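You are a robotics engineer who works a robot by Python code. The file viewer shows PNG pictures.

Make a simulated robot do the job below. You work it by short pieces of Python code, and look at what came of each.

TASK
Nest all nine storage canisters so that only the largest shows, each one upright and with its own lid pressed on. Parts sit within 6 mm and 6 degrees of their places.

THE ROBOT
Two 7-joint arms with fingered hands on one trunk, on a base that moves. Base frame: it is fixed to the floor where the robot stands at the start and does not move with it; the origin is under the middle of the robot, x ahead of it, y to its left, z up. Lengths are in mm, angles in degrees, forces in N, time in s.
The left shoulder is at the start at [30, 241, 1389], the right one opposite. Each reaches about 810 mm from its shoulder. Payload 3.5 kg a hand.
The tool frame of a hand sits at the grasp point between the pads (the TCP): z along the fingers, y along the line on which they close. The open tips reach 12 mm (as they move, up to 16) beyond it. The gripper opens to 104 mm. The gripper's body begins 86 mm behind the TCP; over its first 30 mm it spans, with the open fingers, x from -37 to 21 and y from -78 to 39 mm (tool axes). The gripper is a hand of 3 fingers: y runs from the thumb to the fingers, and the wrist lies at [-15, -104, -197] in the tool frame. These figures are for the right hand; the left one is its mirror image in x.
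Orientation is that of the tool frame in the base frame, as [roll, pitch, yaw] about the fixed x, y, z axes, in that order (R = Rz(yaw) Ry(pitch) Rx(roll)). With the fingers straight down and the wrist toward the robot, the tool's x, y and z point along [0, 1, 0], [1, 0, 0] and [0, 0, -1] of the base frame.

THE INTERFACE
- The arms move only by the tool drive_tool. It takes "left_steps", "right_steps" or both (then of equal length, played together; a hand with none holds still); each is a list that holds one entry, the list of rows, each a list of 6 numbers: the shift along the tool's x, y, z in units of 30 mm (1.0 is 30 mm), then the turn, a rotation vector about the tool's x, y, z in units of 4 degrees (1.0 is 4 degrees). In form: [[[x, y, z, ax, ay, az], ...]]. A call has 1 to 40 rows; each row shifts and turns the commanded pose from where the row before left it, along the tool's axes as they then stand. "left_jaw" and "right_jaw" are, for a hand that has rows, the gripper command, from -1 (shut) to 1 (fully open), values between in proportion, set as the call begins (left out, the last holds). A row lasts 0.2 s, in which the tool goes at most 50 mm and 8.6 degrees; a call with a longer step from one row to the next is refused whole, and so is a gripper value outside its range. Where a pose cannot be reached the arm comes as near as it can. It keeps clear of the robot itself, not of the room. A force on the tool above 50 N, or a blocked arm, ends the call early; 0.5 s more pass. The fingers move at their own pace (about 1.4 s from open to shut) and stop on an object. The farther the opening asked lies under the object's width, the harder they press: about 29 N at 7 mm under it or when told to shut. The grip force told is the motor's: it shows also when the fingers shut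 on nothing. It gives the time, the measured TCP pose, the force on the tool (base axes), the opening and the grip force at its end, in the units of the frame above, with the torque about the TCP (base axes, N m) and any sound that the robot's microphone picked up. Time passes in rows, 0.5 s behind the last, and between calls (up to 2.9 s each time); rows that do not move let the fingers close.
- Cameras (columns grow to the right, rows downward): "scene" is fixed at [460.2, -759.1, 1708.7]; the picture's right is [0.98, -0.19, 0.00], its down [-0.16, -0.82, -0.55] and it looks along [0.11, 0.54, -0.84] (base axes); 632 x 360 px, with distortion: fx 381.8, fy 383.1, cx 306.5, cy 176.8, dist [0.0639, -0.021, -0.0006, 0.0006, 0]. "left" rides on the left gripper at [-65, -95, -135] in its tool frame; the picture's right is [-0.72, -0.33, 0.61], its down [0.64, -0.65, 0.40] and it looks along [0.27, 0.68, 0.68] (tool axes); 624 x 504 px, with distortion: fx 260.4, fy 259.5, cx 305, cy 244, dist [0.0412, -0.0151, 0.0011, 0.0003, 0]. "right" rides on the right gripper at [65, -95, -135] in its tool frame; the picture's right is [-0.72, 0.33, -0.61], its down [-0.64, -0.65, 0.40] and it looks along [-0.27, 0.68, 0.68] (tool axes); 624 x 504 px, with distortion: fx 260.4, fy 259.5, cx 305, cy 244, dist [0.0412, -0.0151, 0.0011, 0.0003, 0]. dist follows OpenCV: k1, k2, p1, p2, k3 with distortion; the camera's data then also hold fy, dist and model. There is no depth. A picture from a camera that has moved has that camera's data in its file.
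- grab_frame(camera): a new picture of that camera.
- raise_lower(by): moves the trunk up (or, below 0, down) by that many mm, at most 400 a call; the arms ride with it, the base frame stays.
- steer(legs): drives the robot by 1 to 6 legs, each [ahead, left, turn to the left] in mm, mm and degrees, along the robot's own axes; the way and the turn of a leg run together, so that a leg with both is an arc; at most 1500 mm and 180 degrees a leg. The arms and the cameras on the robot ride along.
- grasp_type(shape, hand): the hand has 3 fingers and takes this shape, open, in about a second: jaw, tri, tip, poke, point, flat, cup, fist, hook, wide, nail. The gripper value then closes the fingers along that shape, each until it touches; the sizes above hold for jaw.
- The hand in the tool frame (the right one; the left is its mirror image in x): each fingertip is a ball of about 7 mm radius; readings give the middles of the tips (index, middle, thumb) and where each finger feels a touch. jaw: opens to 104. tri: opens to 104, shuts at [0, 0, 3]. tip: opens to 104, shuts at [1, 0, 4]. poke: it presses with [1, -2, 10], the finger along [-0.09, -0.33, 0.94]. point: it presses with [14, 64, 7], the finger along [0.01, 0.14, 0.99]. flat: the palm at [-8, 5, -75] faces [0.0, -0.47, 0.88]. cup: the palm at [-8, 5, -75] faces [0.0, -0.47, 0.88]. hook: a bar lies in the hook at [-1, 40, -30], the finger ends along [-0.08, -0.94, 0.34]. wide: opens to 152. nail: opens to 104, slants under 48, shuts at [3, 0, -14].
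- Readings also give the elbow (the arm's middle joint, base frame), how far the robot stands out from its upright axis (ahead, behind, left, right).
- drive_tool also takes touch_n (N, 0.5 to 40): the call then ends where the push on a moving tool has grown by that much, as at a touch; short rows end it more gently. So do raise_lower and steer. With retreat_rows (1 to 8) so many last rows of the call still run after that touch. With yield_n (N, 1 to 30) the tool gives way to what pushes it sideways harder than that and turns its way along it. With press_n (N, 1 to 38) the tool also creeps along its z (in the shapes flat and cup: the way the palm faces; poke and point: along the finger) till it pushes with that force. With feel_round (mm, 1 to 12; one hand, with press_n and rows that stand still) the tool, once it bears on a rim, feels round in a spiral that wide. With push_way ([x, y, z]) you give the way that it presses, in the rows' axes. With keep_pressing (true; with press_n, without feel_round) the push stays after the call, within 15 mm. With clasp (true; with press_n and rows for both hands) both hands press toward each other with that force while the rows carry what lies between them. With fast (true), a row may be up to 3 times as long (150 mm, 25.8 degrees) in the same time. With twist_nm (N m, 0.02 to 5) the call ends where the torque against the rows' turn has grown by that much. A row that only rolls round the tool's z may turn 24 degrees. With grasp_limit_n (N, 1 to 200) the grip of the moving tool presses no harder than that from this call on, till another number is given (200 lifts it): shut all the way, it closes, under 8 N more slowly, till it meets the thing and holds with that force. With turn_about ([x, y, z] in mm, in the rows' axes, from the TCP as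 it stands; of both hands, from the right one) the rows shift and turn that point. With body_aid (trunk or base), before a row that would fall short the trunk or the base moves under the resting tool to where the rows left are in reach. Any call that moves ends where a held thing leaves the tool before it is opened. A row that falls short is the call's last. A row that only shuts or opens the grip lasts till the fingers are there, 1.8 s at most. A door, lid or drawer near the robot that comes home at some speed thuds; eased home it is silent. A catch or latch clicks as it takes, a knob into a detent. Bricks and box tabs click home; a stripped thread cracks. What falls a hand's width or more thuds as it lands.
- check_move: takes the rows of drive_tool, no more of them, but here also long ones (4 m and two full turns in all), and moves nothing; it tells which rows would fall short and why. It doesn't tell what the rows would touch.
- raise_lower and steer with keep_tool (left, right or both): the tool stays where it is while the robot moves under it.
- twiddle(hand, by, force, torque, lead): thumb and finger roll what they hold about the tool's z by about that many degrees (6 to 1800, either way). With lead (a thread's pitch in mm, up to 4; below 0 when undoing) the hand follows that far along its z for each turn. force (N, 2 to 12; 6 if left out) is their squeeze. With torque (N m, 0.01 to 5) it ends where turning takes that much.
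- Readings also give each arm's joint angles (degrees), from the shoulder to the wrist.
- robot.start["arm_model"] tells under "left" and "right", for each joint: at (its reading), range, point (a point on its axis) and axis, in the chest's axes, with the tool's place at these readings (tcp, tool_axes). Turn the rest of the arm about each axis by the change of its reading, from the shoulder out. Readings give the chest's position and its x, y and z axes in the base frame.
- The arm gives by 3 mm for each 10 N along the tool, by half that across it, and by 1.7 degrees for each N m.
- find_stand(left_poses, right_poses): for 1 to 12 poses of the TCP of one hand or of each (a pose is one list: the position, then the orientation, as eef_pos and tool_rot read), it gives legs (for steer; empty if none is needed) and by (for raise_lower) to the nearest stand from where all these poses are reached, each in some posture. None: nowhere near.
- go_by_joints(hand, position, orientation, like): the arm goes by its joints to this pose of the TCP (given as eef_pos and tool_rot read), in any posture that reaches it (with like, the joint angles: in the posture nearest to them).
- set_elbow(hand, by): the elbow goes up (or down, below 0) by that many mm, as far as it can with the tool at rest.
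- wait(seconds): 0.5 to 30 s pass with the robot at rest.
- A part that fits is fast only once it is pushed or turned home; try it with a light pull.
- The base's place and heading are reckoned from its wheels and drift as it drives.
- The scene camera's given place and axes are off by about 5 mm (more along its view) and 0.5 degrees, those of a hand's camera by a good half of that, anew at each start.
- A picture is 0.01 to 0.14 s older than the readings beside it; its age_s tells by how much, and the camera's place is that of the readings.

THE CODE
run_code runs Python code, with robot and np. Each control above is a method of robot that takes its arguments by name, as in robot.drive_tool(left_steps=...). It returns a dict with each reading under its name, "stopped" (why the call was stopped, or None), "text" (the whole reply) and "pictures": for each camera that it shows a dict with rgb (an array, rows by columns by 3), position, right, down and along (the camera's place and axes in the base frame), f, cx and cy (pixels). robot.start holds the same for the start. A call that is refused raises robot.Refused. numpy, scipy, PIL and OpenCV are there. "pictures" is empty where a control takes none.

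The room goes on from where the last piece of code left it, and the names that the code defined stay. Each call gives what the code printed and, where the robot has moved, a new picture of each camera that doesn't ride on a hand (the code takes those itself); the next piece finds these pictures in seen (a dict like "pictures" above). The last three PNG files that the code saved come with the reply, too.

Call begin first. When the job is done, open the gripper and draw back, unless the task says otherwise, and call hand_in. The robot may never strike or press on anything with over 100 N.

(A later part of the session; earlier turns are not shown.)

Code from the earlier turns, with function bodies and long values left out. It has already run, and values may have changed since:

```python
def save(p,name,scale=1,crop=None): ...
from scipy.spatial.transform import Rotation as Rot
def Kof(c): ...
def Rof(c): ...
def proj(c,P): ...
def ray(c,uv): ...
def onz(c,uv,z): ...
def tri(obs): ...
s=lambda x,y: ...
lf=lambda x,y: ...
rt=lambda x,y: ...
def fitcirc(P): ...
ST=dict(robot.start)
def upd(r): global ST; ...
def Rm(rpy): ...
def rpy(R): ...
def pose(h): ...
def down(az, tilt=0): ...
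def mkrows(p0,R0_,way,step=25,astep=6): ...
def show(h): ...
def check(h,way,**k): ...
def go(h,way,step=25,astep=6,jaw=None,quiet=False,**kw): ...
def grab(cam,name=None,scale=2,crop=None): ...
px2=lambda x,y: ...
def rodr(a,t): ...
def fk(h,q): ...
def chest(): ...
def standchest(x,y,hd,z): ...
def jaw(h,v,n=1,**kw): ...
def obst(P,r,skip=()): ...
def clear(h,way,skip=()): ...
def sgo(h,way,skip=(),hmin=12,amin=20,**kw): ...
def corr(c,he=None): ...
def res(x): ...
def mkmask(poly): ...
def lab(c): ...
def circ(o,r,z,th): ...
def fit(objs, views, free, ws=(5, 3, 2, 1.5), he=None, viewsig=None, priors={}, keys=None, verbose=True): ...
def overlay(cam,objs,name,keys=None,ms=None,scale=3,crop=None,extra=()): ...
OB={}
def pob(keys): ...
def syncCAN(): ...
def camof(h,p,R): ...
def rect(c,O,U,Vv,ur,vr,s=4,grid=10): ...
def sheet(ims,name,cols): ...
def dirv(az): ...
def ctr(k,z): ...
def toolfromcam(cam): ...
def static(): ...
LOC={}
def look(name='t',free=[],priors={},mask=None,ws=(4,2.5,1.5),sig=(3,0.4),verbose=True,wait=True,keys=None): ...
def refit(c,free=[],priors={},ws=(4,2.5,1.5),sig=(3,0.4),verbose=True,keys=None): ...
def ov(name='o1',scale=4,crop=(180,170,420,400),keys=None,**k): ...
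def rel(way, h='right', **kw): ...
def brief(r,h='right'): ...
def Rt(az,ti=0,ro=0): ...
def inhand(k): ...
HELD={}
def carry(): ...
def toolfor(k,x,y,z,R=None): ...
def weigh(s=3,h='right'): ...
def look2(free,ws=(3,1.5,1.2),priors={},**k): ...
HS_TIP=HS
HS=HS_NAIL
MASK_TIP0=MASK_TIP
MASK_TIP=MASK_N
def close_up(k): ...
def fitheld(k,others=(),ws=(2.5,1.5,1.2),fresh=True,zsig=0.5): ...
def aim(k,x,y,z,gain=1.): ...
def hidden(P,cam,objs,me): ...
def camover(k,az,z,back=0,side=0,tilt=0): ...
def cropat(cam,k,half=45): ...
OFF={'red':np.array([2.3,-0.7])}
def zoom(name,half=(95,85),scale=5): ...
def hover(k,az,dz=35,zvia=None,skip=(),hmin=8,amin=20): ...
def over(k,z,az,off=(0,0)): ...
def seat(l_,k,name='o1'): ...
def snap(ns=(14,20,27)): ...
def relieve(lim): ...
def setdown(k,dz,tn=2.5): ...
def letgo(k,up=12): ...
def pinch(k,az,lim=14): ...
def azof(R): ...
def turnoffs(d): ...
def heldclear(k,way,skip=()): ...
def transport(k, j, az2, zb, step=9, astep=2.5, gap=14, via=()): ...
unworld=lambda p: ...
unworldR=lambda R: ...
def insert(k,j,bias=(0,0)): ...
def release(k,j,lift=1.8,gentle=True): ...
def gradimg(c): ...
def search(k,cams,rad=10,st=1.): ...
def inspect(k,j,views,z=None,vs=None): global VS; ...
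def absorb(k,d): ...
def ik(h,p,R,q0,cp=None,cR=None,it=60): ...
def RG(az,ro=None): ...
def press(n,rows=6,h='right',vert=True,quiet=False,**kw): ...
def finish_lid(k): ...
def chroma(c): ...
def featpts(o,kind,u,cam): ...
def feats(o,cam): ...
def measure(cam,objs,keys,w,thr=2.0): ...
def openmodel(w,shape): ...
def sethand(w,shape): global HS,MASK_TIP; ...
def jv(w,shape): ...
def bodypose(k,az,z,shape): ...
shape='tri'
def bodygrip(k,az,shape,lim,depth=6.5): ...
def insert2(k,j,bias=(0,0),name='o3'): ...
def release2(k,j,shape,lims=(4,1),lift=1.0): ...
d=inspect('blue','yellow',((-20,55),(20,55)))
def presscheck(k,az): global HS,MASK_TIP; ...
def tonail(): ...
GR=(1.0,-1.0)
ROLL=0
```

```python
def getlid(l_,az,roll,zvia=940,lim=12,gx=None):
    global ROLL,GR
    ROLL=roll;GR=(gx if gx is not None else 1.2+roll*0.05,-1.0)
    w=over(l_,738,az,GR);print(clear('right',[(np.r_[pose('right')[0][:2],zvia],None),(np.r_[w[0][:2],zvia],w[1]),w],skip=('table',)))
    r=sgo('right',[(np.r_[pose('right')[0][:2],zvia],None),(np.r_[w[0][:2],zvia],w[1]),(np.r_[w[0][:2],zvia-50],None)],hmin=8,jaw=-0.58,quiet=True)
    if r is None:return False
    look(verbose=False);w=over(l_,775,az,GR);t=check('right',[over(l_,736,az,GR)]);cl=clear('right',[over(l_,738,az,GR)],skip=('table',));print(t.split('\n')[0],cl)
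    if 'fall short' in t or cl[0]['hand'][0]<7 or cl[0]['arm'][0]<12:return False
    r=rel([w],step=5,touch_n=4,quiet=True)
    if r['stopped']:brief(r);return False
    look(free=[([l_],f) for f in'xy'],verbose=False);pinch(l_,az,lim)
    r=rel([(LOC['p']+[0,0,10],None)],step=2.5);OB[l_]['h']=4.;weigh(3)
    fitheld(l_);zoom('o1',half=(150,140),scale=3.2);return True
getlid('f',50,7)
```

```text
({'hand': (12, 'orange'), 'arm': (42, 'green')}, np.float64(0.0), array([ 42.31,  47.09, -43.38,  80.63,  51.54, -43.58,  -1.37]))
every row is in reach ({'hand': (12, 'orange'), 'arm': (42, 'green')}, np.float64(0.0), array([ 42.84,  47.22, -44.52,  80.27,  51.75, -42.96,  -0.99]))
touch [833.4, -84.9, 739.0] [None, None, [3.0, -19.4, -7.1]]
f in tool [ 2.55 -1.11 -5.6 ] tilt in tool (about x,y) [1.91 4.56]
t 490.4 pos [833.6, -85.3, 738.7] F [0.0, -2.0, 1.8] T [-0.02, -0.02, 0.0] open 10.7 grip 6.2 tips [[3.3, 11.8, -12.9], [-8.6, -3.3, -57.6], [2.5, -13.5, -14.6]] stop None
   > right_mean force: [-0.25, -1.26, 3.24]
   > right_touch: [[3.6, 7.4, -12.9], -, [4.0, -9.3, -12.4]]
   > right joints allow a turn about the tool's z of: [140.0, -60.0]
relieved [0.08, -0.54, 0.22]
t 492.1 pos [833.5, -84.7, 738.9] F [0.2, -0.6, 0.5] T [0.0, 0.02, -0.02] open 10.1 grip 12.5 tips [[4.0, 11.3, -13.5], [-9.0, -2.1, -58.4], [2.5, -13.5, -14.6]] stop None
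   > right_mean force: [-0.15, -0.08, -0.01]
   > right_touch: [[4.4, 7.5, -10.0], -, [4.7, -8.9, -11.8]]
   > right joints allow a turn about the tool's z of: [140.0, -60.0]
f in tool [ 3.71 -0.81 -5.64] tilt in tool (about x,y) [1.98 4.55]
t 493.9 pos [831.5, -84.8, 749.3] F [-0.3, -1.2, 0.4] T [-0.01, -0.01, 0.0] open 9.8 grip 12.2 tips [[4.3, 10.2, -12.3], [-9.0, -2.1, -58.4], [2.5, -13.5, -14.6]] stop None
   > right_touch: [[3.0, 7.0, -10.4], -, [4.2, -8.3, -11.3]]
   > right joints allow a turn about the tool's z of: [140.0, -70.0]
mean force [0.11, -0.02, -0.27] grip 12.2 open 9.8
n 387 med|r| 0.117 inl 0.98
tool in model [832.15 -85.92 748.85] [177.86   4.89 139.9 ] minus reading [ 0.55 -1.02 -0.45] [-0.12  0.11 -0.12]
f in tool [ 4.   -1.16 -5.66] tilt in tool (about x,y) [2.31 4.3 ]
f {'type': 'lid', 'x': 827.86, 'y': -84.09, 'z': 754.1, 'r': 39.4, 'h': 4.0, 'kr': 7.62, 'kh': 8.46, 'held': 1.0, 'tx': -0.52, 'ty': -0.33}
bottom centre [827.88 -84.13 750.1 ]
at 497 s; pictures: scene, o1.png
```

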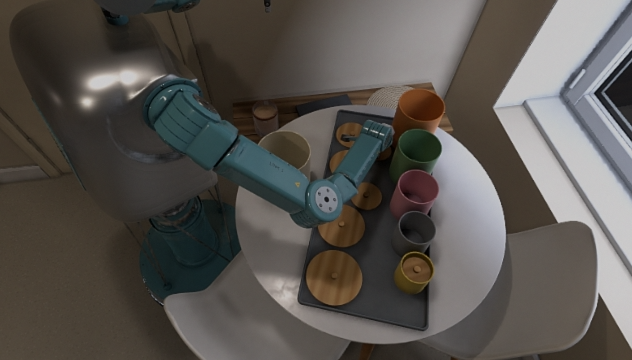

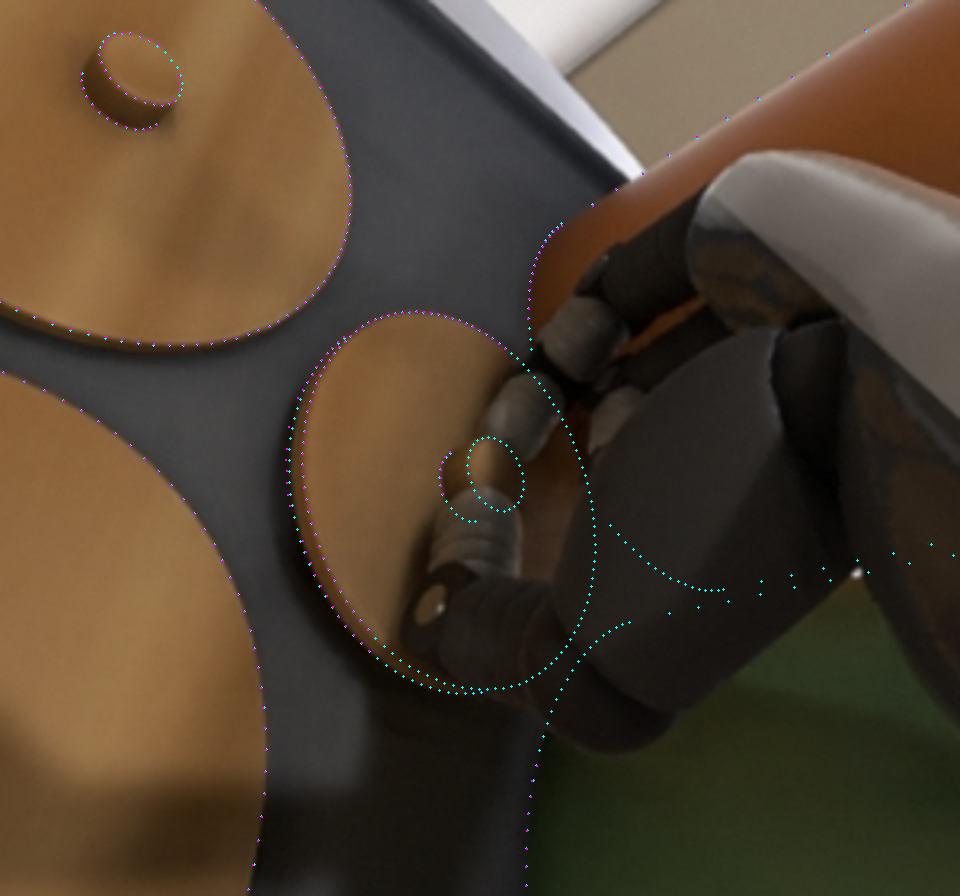

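```python
def lowcarry(k,pts,step=10):
    o=OB[k];R1=Rot.from_rotvec(-np.radians([o['tx'],o['ty'],0])).as_matrix()@LOC['R'];a0=azof(R1)
    way=[toolfor(k,x,y,z,Rm([0,0,a-a0])@R1) for x,y,z,a in pts]
    t=check('right',way);w,e,q=clear('right',way,skip=('table',));hc=heldclear(k,way);print(t.split('\n')[0],w,hc,q)
    if 'fall short' in t or w['hand'][0]<6 or w['arm'][0]<12 or hc[0]<5:print('NOT MOVED');return False
    o['tx']=o['ty']=0.
    for w_ in way:
        r=rel([w_],step=step,astep=3,quiet=True)
        if r['stopped'] or 'out of reach' in r['text']:brief(r);return False
    look(verbose=False);carry();return True
if lowcarry('f',[(808,-90,778,50),(760,-200,785,45),(715,-330,785,30),(700,-440,800,10)]):
    if transport('f','yellow',-10,835):
        fitheld('f',['yellow']);seat('f','yellow');zoom('o2',half=(150,140),scale=3.2)
```

```text
every row is in reach {'hand': (12, 'gray'), 'arm': (78, 'green')} (np.float64(17.0), 'green') [ 34.7  109.65 -83.5  111.29 -17.08 -17.55 121.85]
every row is in reach {'hand': (21, 'yellow'), 'arm': (163, 'yellow')} (np.float64(10.3), 'gray') [ -0.71 112.78 -47.29  96.75  21.82 -16.13 112.62]
t 512.6 pos [790.1, -491.0, 834.5] F [-0.2, 0.4, -0.8] T [0.02, 0.01, -0.01] open 9.1 grip 11.5 tips [[4.3, 10.2, -12.3], [-9.0, -2.1, -58.4], [2.5, -13.5, -14.6]] stop None
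   > right_touch: [[4.4, 6.2, -11.0], -, [4.1, -9.3, -12.1]]
   > right joints allow a turn about the tool's z of: [120.0, -90.0]
n 449 med|r| 0.102 inl 0.97
tool in model [ 790.24 -491.01  834.85] [177.77   4.25  79.8 ] minus reading [ 0.04 -0.01  0.35] [ 0.08  0.15 -0.11]
f in tool [ 4.36 -2.05 -5.85] tilt in tool (about x,y) [2.28 4.61]
f {'type': 'lid', 'x': 788.84, 'y': -485.91, 'z': 840.28, 'r': 39.4, 'h': 4.0, 'kr': 7.62, 'kh': 8.46, 'held': 1.0, 'tx': 0.38, 'ty': -0.01}
yellow {'type': 'can', 'x': 788.57, 'y': -486.44, 'z': 818.67, 'r': 39.5, 'h': 81.8, 'w': 3.08}
bottom centre [ 788.84 -485.89  836.28]
n 392 med|r| 0.101 inl 0.99
tool in model [ 790.15 -491.03  827.29] [177.78   4.74  79.78] minus reading [-1.35 -0.03  0.49] [ 0.07  0.07 -0.03]
f in tool [ 4.32 -1.9  -5.78] tilt in tool (about x,y) [2.31 4.41]
f {'type': 'lid', 'x': 788.91, 'y': -485.96, 'z': 832.62, 'r': 39.4, 'h': 4.0, 'kr': 7.62, 'kh': 8.46, 'held': 1.0, 'tx': -0.3, 'ty': 0.15}
yellow {'type': 'can', 'x': 788.65, 'y': -486.47, 'z': 818.67, 'r': 39.5, 'h': 81.8, 'w': 3.08}
bottom centre [ 788.9  -485.98  828.62]
t 516.9 pos [790.8, -490.3, 817.4] F [0.3, -0.3, 0.6] T [-0.01, 0.01, 0.0] open 9.1 grip 11.6 tips [[3.4, 11.1, -14.1], [-9.0, -2.1, -58.4], [4.3, -13.9, -14.6]] stop stopped in row 7 (right hand): the force on the tool changed by as much as was asked; the commanded pose now lies on the row's line, as far along as the tool got
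   > right_touch: [[3.8, 6.1, -11.1], -, [4.3, -9.2, -11.8]]
   > right joints allow a turn about the tool's z of: [120.0, -90.0]
   > stopped in row 7 (right hand): the force on the tool changed by as much as was asked; the commanded pose now lies on the row's line, as far along as the tool got
lid top over rim 5.463868499288083 offset -0.373147802892845 0.5890990855702967
at 517 s; pictures: scene, o1.png, o2.png
```

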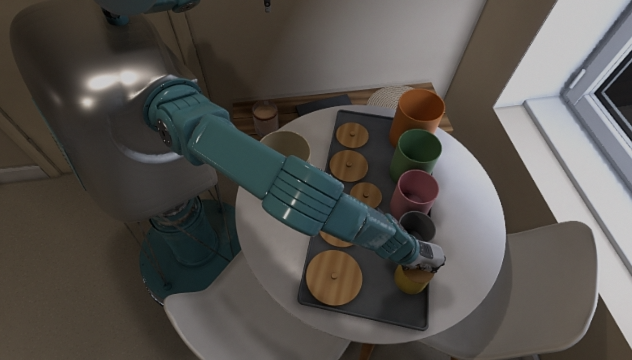

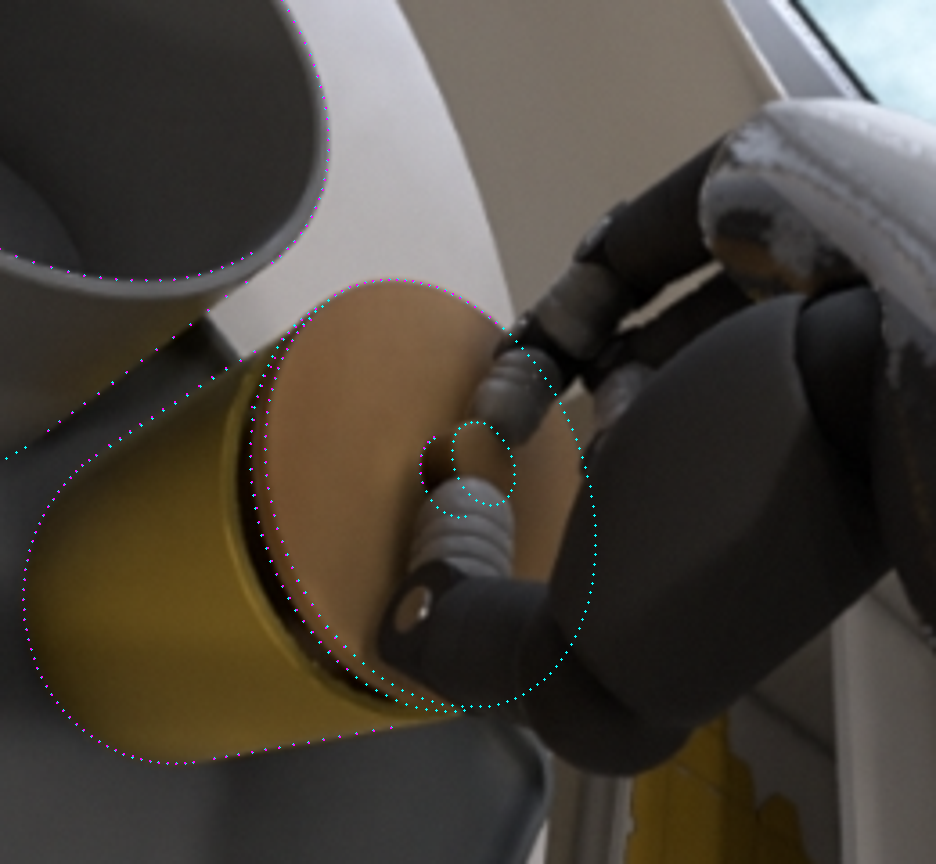

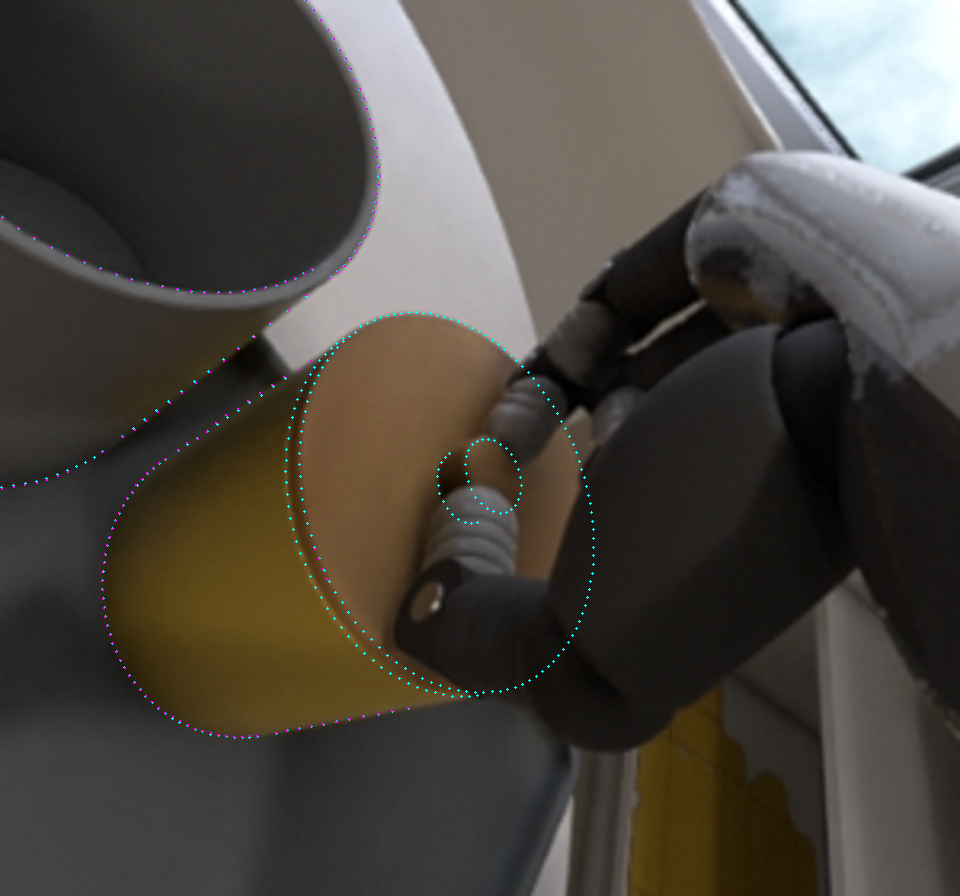

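```python
ok=finish_lid('yellow');zoom('o1',half=(150,140),scale=3.2)
if ok:
    r=sgo('right',[((790,-470,930),down(-15))])
    q,e,el=ik('right',pose('right')[0],pose('right')[1],[10,50,10,100,40,-70,20]);print(q,e,el)
    r=upd(robot.set_elbow(hand='right',by=-150));show('right');print([l for l in r['text'].split('\n') if not l.startswith(('left','right_','chest','t:'))])
```

```text
t 518.9 pos [790.4, -490.2, 816.7] F [-2.3, -1.3, 12.8] T [0.04, 0.03, -0.04] open 10.4 grip 12.0 tips [[3.4, 11.1, -14.1], [-9.0, -2.1, -58.4], [4.3, -13.9, -14.6]] stop None
   > right_mean force: [-2.68, -0.26, 11.74]
   > right_touch: [[5.1, 6.7, -9.5], -, [4.6, -10.4, -10.2]]
   > right joints allow a turn about the tool's z of: [140.0, -90.0]
   > heard: snap
snapped True
n 379 med|r| 0.095 inl 0.96
tool in model [ 789.67 -491.88  818.63] [177.79   4.29  79.79] minus reading [-0.93 -0.68  0.23] [0.04 0.19 0.07]
lid top over old rim 4.16735945504513
yellow {'type': 'closed', 'x': 789.51, 'y': -487.62, 'z': 822.77, 'r': 39.5, 'h': 86.0, 'kr': 7.7, 'kh': 8.5, 'tx': 0.0, 'ty': 0.0, 'extra': 9.0}
clear {'hand': (15, 'yellow'), 'arm': (157, 'yellow')}
right t 526.4 pos [789.3, -470.0, 927.6] rot [-180.0, 0.0, 75.1] F [0.7, -0.3, -0.2] T [0.02, 0.02, 0.01] open 21.9 grip 0.0 elbow [509.3, -417.1, 1337.8] q [-4.5, 133.7, -48.6, 102.7, 37.5, -4.0, 118.2] chest [208.8, -39.7, 1161.0] stop None
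[-10.4   55.3   49.23 102.69  43.76 -84.48  24.07] 0.08664767699101321 [ 432.49 -488.18 1006.66]
right t 529.1 pos [789.3, -470.7, 928.3] rot [-179.9, 0.1, 75.1] F [0.5, -0.6, -0.1] T [0.04, 0.03, -0.01] open 21.9 grip 0.1 elbow [422.9, -530.9, 1189.8] q [76.7, 109.3, -80.7, 102.7, 66.4, -48.9, 50.0] chest [209.4, -39.2, 1159.1] stop None
['trunk travel left (down, up): [-254.0, 500.0]', 'robot x, y, heading: [158.7, -68.8, 28.3]', 'stands out: [597.0, 240.0, 397.0, 700.0]']
at 529 s; pictures: scene, o1.png
```

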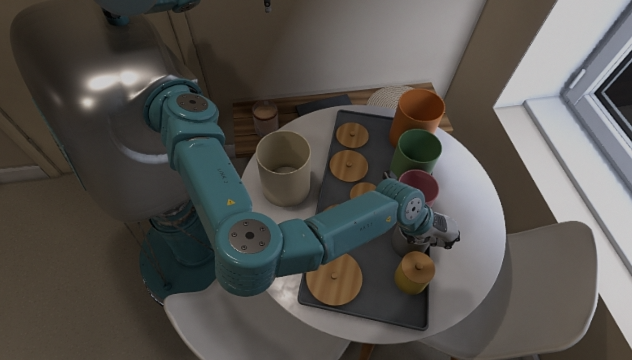

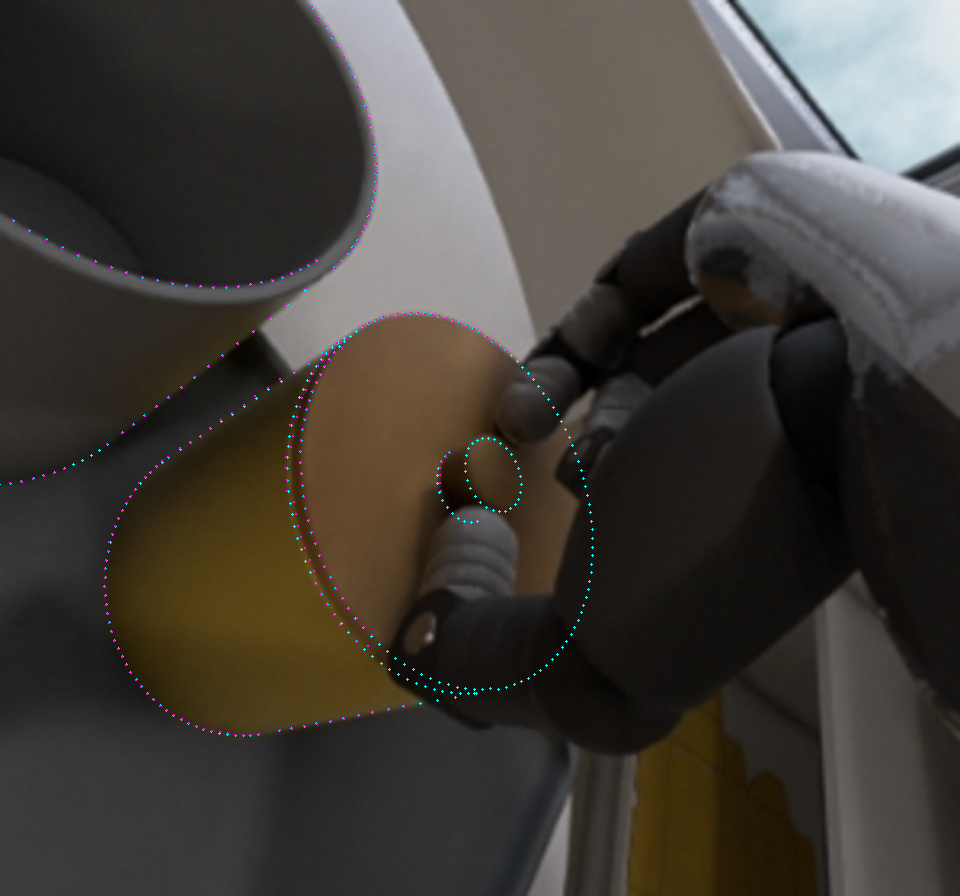

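```python
def reposture(like=[10,50,10,100,40,-70,20]):
    p,R=pose('right');q,e,el=ik('right',p,R,like);print('target',q,e,el)
    q0=np.array(ST['right_joint angles']);cp,cR=chest();zs=[(cR@fk('right',q0+(q-q0)*t)[0]+cp) for t in np.linspace(0,1,9)];print(np.array(zs).round().tolist())
    try:r=upd(robot.go_by_joints(hand='right',position=[float(a) for a in p],orientation=[float(a) for a in rpy(R)],like=[float(a) for a in q]));show('right')
    except robot.Refused as ex:print('refused',ex)
r=sgo('right',[((790,-470,1010),down(-10))]);reposture()
```

```text
clear {'hand': (123, 'gray'), 'arm': (229, 'beige')}
right t 530.3 pos [789.5, -469.2, 1010.3] rot [179.9, 0.1, 80.2] F [0.5, 0.2, 0.0] T [0.01, 0.0, 0.02] open 21.9 grip 0.1 elbow [412.8, -535.5, 1198.4] q [78.5, 111.0, -67.2, 101.0, 77.6, -59.9, 34.9] chest [208.6, -39.6, 1159.2] stop None
target [ -4.99  63.21  54.76 101.05  51.29 -94.47  18.24] 0.027452723546317195 [ 460.89 -494.79 1040.41]
[[789.0, -469.0, 1010.0], [817.0, -428.0, 1039.0], [836.0, -387.0, 1056.0], [847.0, -355.0, 1065.0], [851.0, -338.0, 1066.0], [850.0, -340.0, 1061.0], [842.0, -364.0, 1049.0], [823.0, -408.0, 1031.0], [790.0, -469.0, 1010.0]]
right t 534.0 pos [789.0, -469.6, 1010.4] rot [179.7, -0.2, 80.2] F [0.0, -0.1, 0.4] T [-0.02, -0.03, 0.01] open 21.9 grip 0.1 elbow [461.8, -490.6, 1036.9] q [-1.9, 61.7, 53.7, 101.3, 49.6, -95.7, 16.8] chest [209.7, -39.7, 1160.8] stop None
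at 534 s; pictures: scene
```

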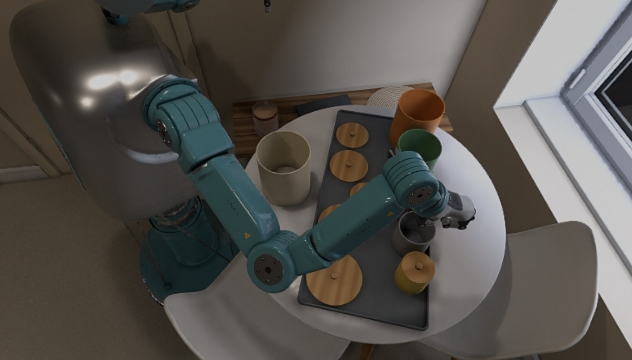

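```python
def getbody(k,az,shape,lim,depth=6.5,open_=None,zvia=None):
    D=2*OB[k]['r'];wo=open_ or min(D+15,104 if shape!='wide' else 152)
    if ST['right_shape']!=shape:upd(robot.grasp_type(shape=shape,hand='right'))
    sethand(wo,shape);syncCAN();w=bodypose(k,az,OB[k]['z']+35,shape);z0=zvia or max(pose('right')[0][2],w[0][2])
    r=sgo('right',[(np.r_[w[0][:2],z0],w[1]),w],jaw=jv(wo,shape),quiet=True,hmin=8)
    if r is None:return False
    look(free=[([k],f) for f in'xy'],verbose=False,ws=(5,2.5,1.5));cl=clear('right',[bodypose(k,az,OB[k]['z']-10,shape)],skip=(k,));print(cl,ST['right_opening'])
    if cl[0]['hand'][0]<5 or cl[0]['arm'][0]<12:return False
    if not bodygrip(k,az,shape,lim,depth):return False
    r=rel([(LOC['p']+[0,0,8],None)],step=2);weigh(4);fitheld(k);zoom('o1',half=(170,160),scale=2.8);return r['stopped'] is None
shape='tri';az=-17
if getbody('yellow',az,shape,18):
    if transport('yellow','gray',az,851,step=7):
        fitheld('yellow',['gray']);insert2('yellow','gray')
```

```text
({'hand': (48, 'gray'), 'arm': (132, 'yellow')}, np.float64(0.0), array([ -7.93,  44.03,  41.8 ,  93.64,  34.26, -69.96,  19.07])) 96.5
t 544.2 pos [790.3, -487.4, 819.9] F [0.7, -0.7, 0.7] T [-0.01, -0.02, 0.0] open 75.0 grip 18.4 tips [[9.0, 41.8, 3.8], [-8.8, 41.9, 4.1], [-0.2, -44.1, 4.2]] stop None
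   > right_mean force: [-0.32, 0.3, 0.34]
   > right_touch: [[7.5, 38.4, 3.8], [-7.6, 36.7, 4.0], [1.0, -40.3, 2.2]]
   > right joints allow a turn about the tool's z of: [130.0, -90.0]
yellow in tool [ 0.81  0.22 -3.62] tilt in tool (about x,y) [ 0.19 -0.05]
t 546.0 pos [789.0, -488.6, 825.6] F [-0.3, -0.5, -1.8] T [-0.02, 0.01, -0.04] open 75.0 grip 17.9 tips [[9.0, 41.8, 3.8], [-8.8, 41.9, 4.1], [-0.2, -44.1, 4.2]] stop None
   > right_touch: [[8.4, 38.0, 3.6], [-7.9, 36.8, 4.3], [0.9, -39.6, 3.7]]
   > right joints allow a turn about the tool's z of: [130.0, -90.0]
mean force [-0.04, -0.02, -1.89] grip 18.7 open 75.0
n 391 med|r| 0.114 inl 0.96
tool in model [ 790.04 -488.3   827.19] [179.87  -0.07  73.19] minus reading [0.14 0.2  0.39] [0.09 0.05 0.09]
yellow in tool [ 0.77  0.2  -3.67] tilt in tool (about x,y) [0.37 0.53]
yellow {'type': 'closed', 'x': 790.44, 'y': -487.62, 'z': 830.86, 'r': 39.5, 'h': 86.0, 'kr': 7.7, 'kh': 8.5, 'tx': 0.64, 'ty': 0.05, 'extra': 9.0, 'held': 1.0}
bottom centre [ 790.36 -486.65  744.86]
every row is in reach {'hand': (48, 'gray'), 'arm': (153, 'chair')} (np.float64(12.0), 'gray') [  3.3   59.76  29.44 105.8   38.11 -88.86  38.9 ]
t 557.7 pos [818.7, -393.4, 931.6] F [-0.5, 0.4, -2.8] T [0.01, -0.01, 0.01] open 73.8 grip 18.2 tips [[9.0, 41.8, 3.8], [-7.4, 41.4, 4.1], [-0.3, -45.3, 2.4]] stop None
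   > right_touch: [[8.5, 38.4, 3.3], [-7.4, 37.3, 3.9], [0.4, -39.4, 2.0]]
   > right joints allow a turn about the tool's z of: [50.0, -120.0]
n 572 med|r| 0.112 inl 0.97
tool in model [ 818.38 -393.4   932.79] [179.75   0.91  73.17] minus reading [-0.42  0.1   0.99] [0.1  0.02 0.07]
yellow in tool [ 0.86 -0.01 -3.61] tilt in tool (about x,y) [0.73 0.43]
yellow {'type': 'closed', 'x': 818.63, 'y': -392.52, 'z': 936.39, 'r': 39.5, 'h': 86.0, 'kr': 7.7, 'kh': 8.5, 'tx': -0.32, 'ty': 0.6, 'extra': 9.0, 'held': 1.0}
gray {'type': 'can', 'x': 818.02, 'y': -393.97, 'z': 836.7, 'r': 46.0, 'h': 99.8, 'w': 3.08}
bottom centre [ 817.73 -393.    850.39]
n 562 med|r| 0.125 inl 0.97
tool in model [ 817.32 -395.31  924.92] [179.36   0.34  73.16] minus reading [-0.38 -0.91  0.22] [-0.02  0.07 -0.05]
yellow in tool [ 0.96  0.01 -3.59] tilt in tool (about x,y) [0.65 0.02]
yellow {'type': 'closed', 'x': 817.58, 'y': -394.36, 'z': 928.5, 'r': 39.5, 'h': 86.0, 'kr': 7.7, 'kh': 8.5, 'tx': -0.31, 'ty': 0.1, 'extra': 9.0, 'held': 1.0}
gray {'type': 'can', 'x': 817.89, 'y': -393.91, 'z': 836.7, 'r': 46.0, 'h': 99.8, 'w': 3.08}
bottom centre [ 817.42 -394.82  842.5 ]
yellow in tool [ 0.93  0.12 -3.64] tilt in tool (about x,y) [ 0.59 -0.16]
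offset 0.6126213915457583 -0.22394707684759396
t 567.0 pos [819.2, -395.3, 850.3] F [-0.3, 0.2, -1.0] T [-0.04, 0.03, 0.03] open 73.6 grip 18.2 tips [[9.0, 42.2, 3.3], [-8.9, 40.1, 3.6], [0.7, -45.4, 3.4]] stop stopped in row 6 (right hand): the force on the tool changed by as much as was asked; the commanded pose now lies on the row's line, as far along as the tool got
   > right_touch: [[8.4, 38.4, 4.3], [-7.8, 37.0, 4.2], [1.5, -39.7, 2.0]]
   > right joints allow a turn about the tool's z of: [60.0, -120.0]
   > stopped in row 6 (right hand): the force on the tool changed by as much as was asked; the commanded pose now lies on the row's line, as far along as the tool got
lid top over rim 17.13716928056965 offset 0.40975582624685103 -0.3665929578177156
at 568 s; pictures: scene, o1.png, o3.png
```

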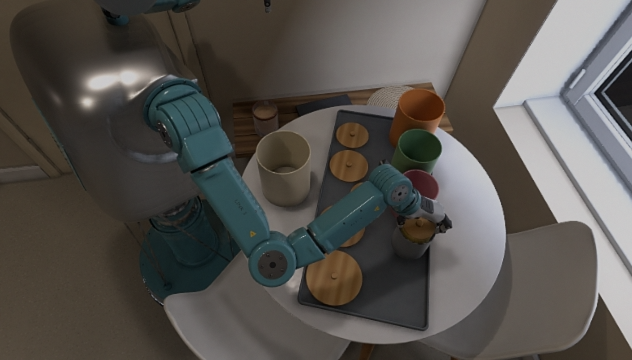

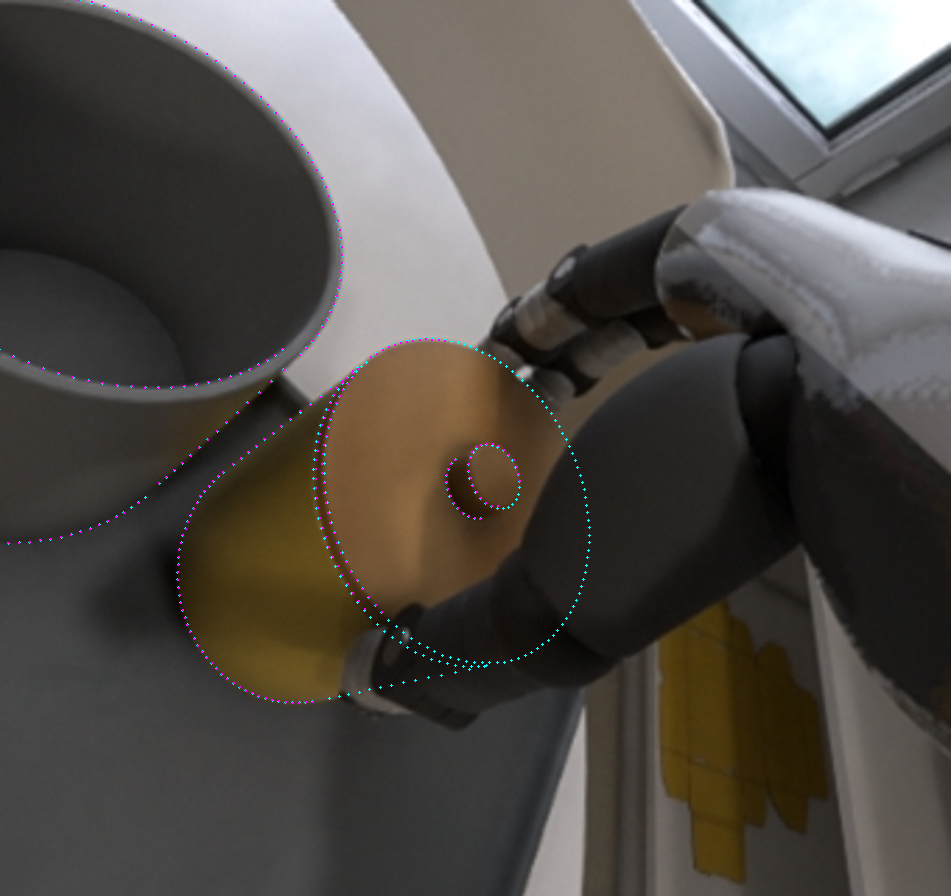

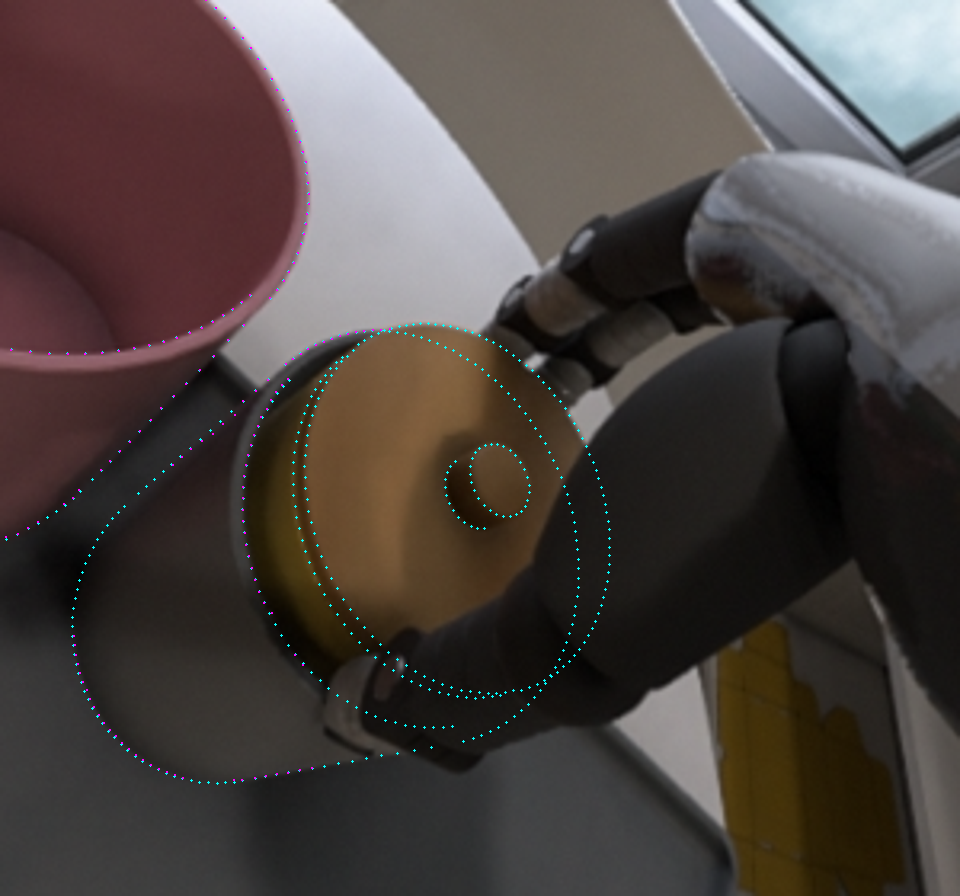

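```python
def release2(k,j,shape,lift=0.):
    D=2*OB[k]['r']
    if lift:rel([(LOC['p']+[0,0,lift],None)],step=1,quiet=True)
    r=jaw('right',jv(min(D+14,104 if shape!='wide' else 152),shape));brief(r)
    rel([(LOC['p']+[0,0,30],None)],step=6,quiet=True);HELD.pop(k,None);OB[k].pop('held',None);sethand(D+14,shape)
release2('yellow','gray',shape)
d=inspect('yellow','gray',((-10,60),(25,60)))
```

```text
t 568.7 pos [818.8, -395.7, 849.6] F [0.2, -0.2, 0.7] T [0.0, -0.01, -0.01] open 93.1 grip 0.2 tips [[9.5, 53.1, 4.1], [-8.3, 53.9, 3.8], [0.0, -54.7, 3.5]] stop None
   > right_mean force: [-0.11, -0.14, -0.56]
   > right joints allow a turn about the tool's z of: [60.0, -120.0]
outer moved [1. 0.]
n 1274 med|r| 0.132 inl 0.98
offset [-2.1  -1.35] lid top under rim 11.106802738332817
gray {'type': 'can', 'x': 818.42, 'y': -394.31, 'z': 836.7, 'r': 46.0, 'h': 99.8, 'w': 3.08}
at 574 s; pictures: scene, o1.png, o2.png
```

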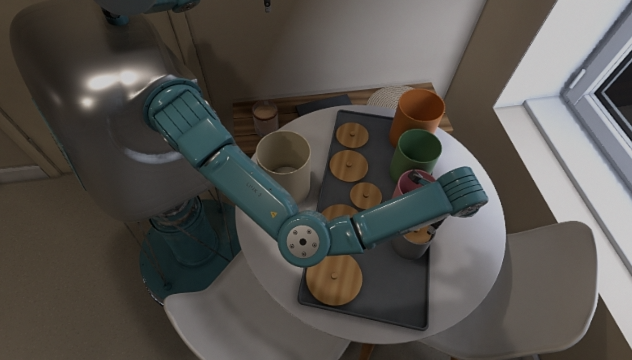

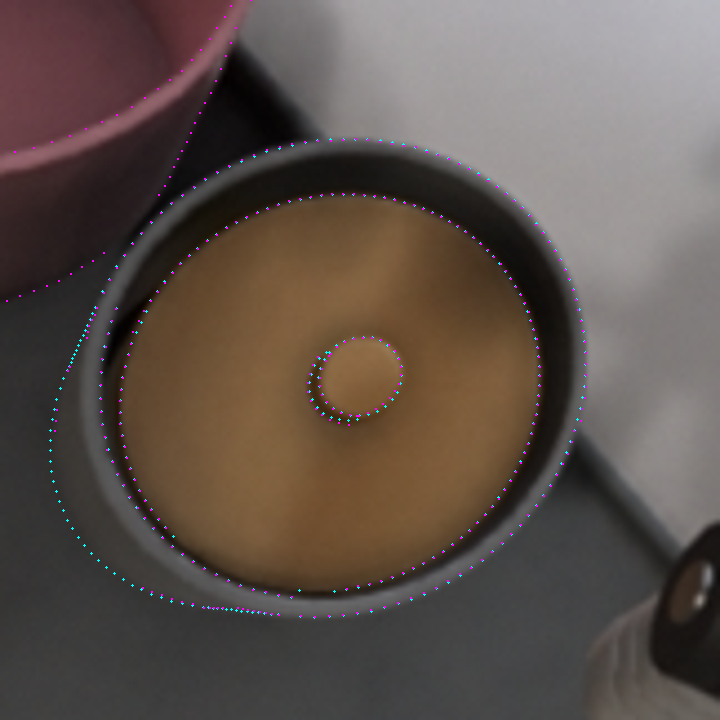

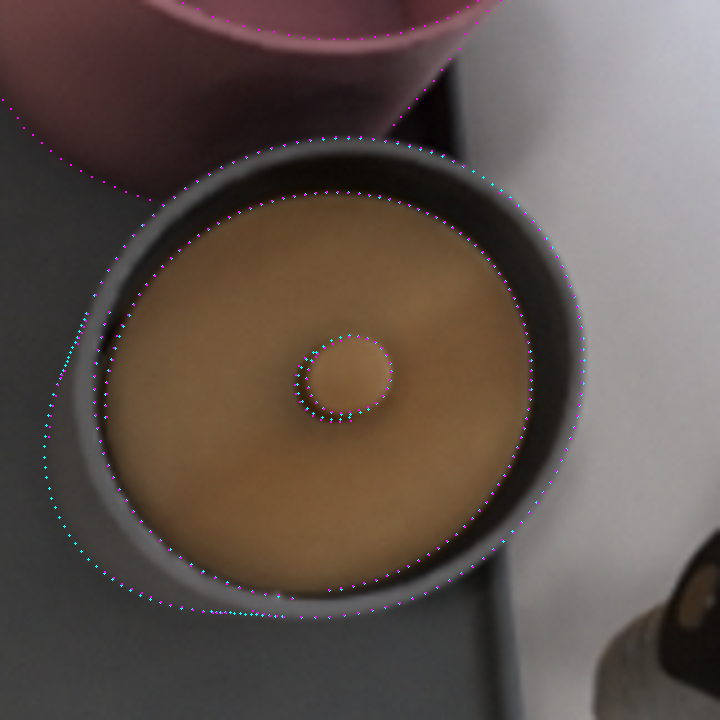

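```python
presscheck('yellow',-5);absorb('yellow',d);tonail()
if getlid('e',10,0,zvia=920,gx=1.2):
    if lowcarry('e',[(735,-260,785,5),(700,-350,800,-5)]):
        if transport('e','gray',-12,853):
            fitheld('e',['gray']);seat('e','gray','o2');zoom('o3',half=(170,160),scale=2.8)
```

```text
touch knob top under rim 3.4068027383327717
t 584.8 pos [819.2, -395.1, 843.8] F [-1.5, -0.5, 15.3] T [0.03, 0.09, 0.0] open 7.3 grip 4.8 tips [[2.5, 6.5, 2.4], [-9.4, -3.1, -54.6], [-0.1, -7.8, 2.6]] stop None
   > right_mean force: [-2.04, -0.75, 13.76]
   > right_touch: [[0.9, 4.3, 7.5], -, [0.0, -7.5, 8.4]]
   > right joints allow a turn about the tool's z of: [80.0, -100.0]
no new snap
{'red': [0.5, -8.4], 'lg': [0.1, -6.0], 'blue': [-1.0, -4.0], 'yellow': [-2.1, -1.3]}
({'hand': (23, 'beige'), 'arm': (47, 'beige')}, np.float64(0.0), array([ -4.37,  39.52,   5.74, 110.62,  22.3 , -60.07,  31.73]))
every row is in reach ({'hand': (23, 'beige'), 'arm': (47, 'beige')}, np.float64(0.0), array([ -4.26,  38.7 ,   6.29, 110.61,  22.22, -60.39,  30.79]))
touch [748.9, -232.3, 739.2] [None, None, [-0.7, -21.3, -7.3]]
e in tool [ 1.27 -1.39 -4.58] tilt in tool (about x,y) [ 2.64 -2.06]
t 605.3 pos [749.8, -231.4, 739.1] F [-0.9, -1.5, 3.0] T [0.02, 0.04, 0.0] open 11.0 grip 5.8 tips [[2.8, 11.2, -14.3], [-9.1, -2.7, -57.5], [2.0, -14.8, -15.1]] stop None
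   > right_mean force: [-0.46, -0.61, 3.21]
   > right_touch: [[3.7, 7.4, -12.2], -, [1.6, -9.8, -12.3]]
   > right joints allow a turn about the tool's z of: [210.0, -200.0]
relieved [-0.5, 0.07, 0.64]
t 606.9 pos [749.7, -231.4, 739.2] F [-0.2, -0.1, -0.1] T [0.0, 0.01, 0.0] open 10.3 grip 12.2 tips [[2.8, 12.1, -13.5], [-9.1, -2.1, -57.5], [3.4, -14.0, -14.8]] stop None
   > right_mean force: [0.06, -0.16, 0.26]
   > right_touch: [[1.7, 6.8, -10.2], -, [1.7, -8.7, -11.7]]
   > right joints allow a turn about the tool's z of: [210.0, -200.0]
e in tool [ 1.65 -0.43 -5.26] tilt in tool (about x,y) [ 2.5  -2.22]
t 608.5 pos [750.0, -232.3, 748.4] F [0.5, 0.2, 0.1] T [-0.01, 0.02, -0.01] open 10.0 grip 11.6 tips [[2.8, 12.1, -13.5], [-9.1, -2.1, -57.5], [3.4, -14.0, -14.8]] stop None
   > right_touch: [[1.3, 6.9, -10.1], -, [1.2, -9.1, -10.3]]
   > right joints allow a turn about the tool's z of: [210.0, -200.0]
mean force [0.0, -0.04, -0.31] grip 12.0 open 10.0
n 664 med|r| 0.177 inl 0.93
tool in model [ 748.73 -231.59  747.93] [177.52  -2.13  99.88] minus reading [-1.27  0.61 -0.37] [-0.01  0.23 -0.11]
e in tool [ 1.91 -0.97 -5.36] tilt in tool (about x,y) [ 2.27 -2.  ]
e {'type': 'lid', 'x': 747.25, 'y': -230.11, 'z': 753.31, 'r': 45.9, 'h': 4.0, 'kr': 7.62, 'kh': 8.46, 'held': 1.0, 'tx': 0.16, 'ty': -0.18}
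bottom centre [ 747.26 -230.1   749.31]
every row is in reach {'hand': (17, 'pink'), 'arm': (59, 'beige')} (np.float64(24.4), 'pink') [-26.64  37.49  33.61 123.98  28.48 -65.85  35.09]
every row is in reach {'hand': (21, 'gray'), 'arm': (109, 'chair')} (np.float64(12.1), 'pink') [ -7.29  55.42  28.17 101.95  37.24 -69.44  36.97]
t 622.0 pos [820.4, -396.5, 852.4] F [-0.4, -0.2, -0.4] T [0.01, 0.02, 0.0] open 9.8 grip 12.6 tips [[2.8, 12.1, -13.5], [-9.1, -2.1, -57.5], [1.9, -14.1, -14.0]] stop None
   > right_touch: [[1.8, 7.0, -9.8], -, [2.3, -9.0, -11.5]]
   > right joints allow a turn about the tool's z of: [70.0, -110.0]
n 416 med|r| 0.087 inl 0.98
tool in model [ 819.82 -395.9   853.48] [177.62  -1.99  77.97] minus reading [-0.58  0.7   0.98] [ 0.02  0.12 -0.03]
e in tool [ 1.78 -1.05 -5.35] tilt in tool (about x,y) [ 2.47 -2.24]
e {'type': 'lid', 'x': 818.92, 'y': -394.08, 'z': 858.84, 'r': 45.9, 'h': 4.0, 'kr': 7.62, 'kh': 8.46, 'held': 1.0, 'tx': -0.23, 'ty': 0.15}
gray {'type': 'can', 'x': 818.18, 'y': -394.3, 'z': 836.7, 'r': 46.0, 'h': 99.8, 'w': 3.08}
bottom centre [ 818.91 -394.09  854.84]
n 386 med|r| 0.085 inl 0.96
tool in model [ 818.45 -396.57  845.05] [177.63  -1.95  77.95] minus reading [ 0.05 -0.07  0.55] [-0.02  0.14 -0.05]
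e in tool [ 1.81 -1.17 -5.38] tilt in tool (about x,y) [ 2.53 -1.92]
e {'type': 'lid', 'x': 817.43, 'y': -394.68, 'z': 850.44, 'r': 45.9, 'h': 4.0, 'kr': 7.62, 'kh': 8.46, 'held': 1.0, 'tx': 0.05, 'ty': 0.15}
gray {'type': 'can', 'x': 818.23, 'y': -394.56, 'z': 836.7, 'r': 46.0, 'h': 99.8, 'w': 3.08}
bottom centre [ 817.42 -394.68  846.44]
t 626.2 pos [819.1, -395.7, 837.3] F [0.3, 0.2, -0.6] T [-0.01, -0.04, 0.04] open 9.7 grip 12.0 tips [[2.8, 12.1, -13.5], [-9.1, -2.1, -57.5], [1.9, -14.1, -14.0]] stop stopped in row 5 (right hand): the force on the tool changed by as much as was asked; the commanded pose now lies on the row's line, as far along as the tool got
   > right_touch: [[1.7, 7.5, -9.1], -, [2.3, -8.7, -10.3]]
   > right joints allow a turn about the tool's z of: [80.0, -110.0]
   > stopped in row 5 (right hand): the force on the tool changed by as much as was asked; the commanded pose now lies on the row's line, as far along as the tool got
lid top over rim 6.654565771163561 offset 0.22273026003892937 0.14484013507257032
at 627 s; pictures: scene, o1.png, o2.png, o3.png
```

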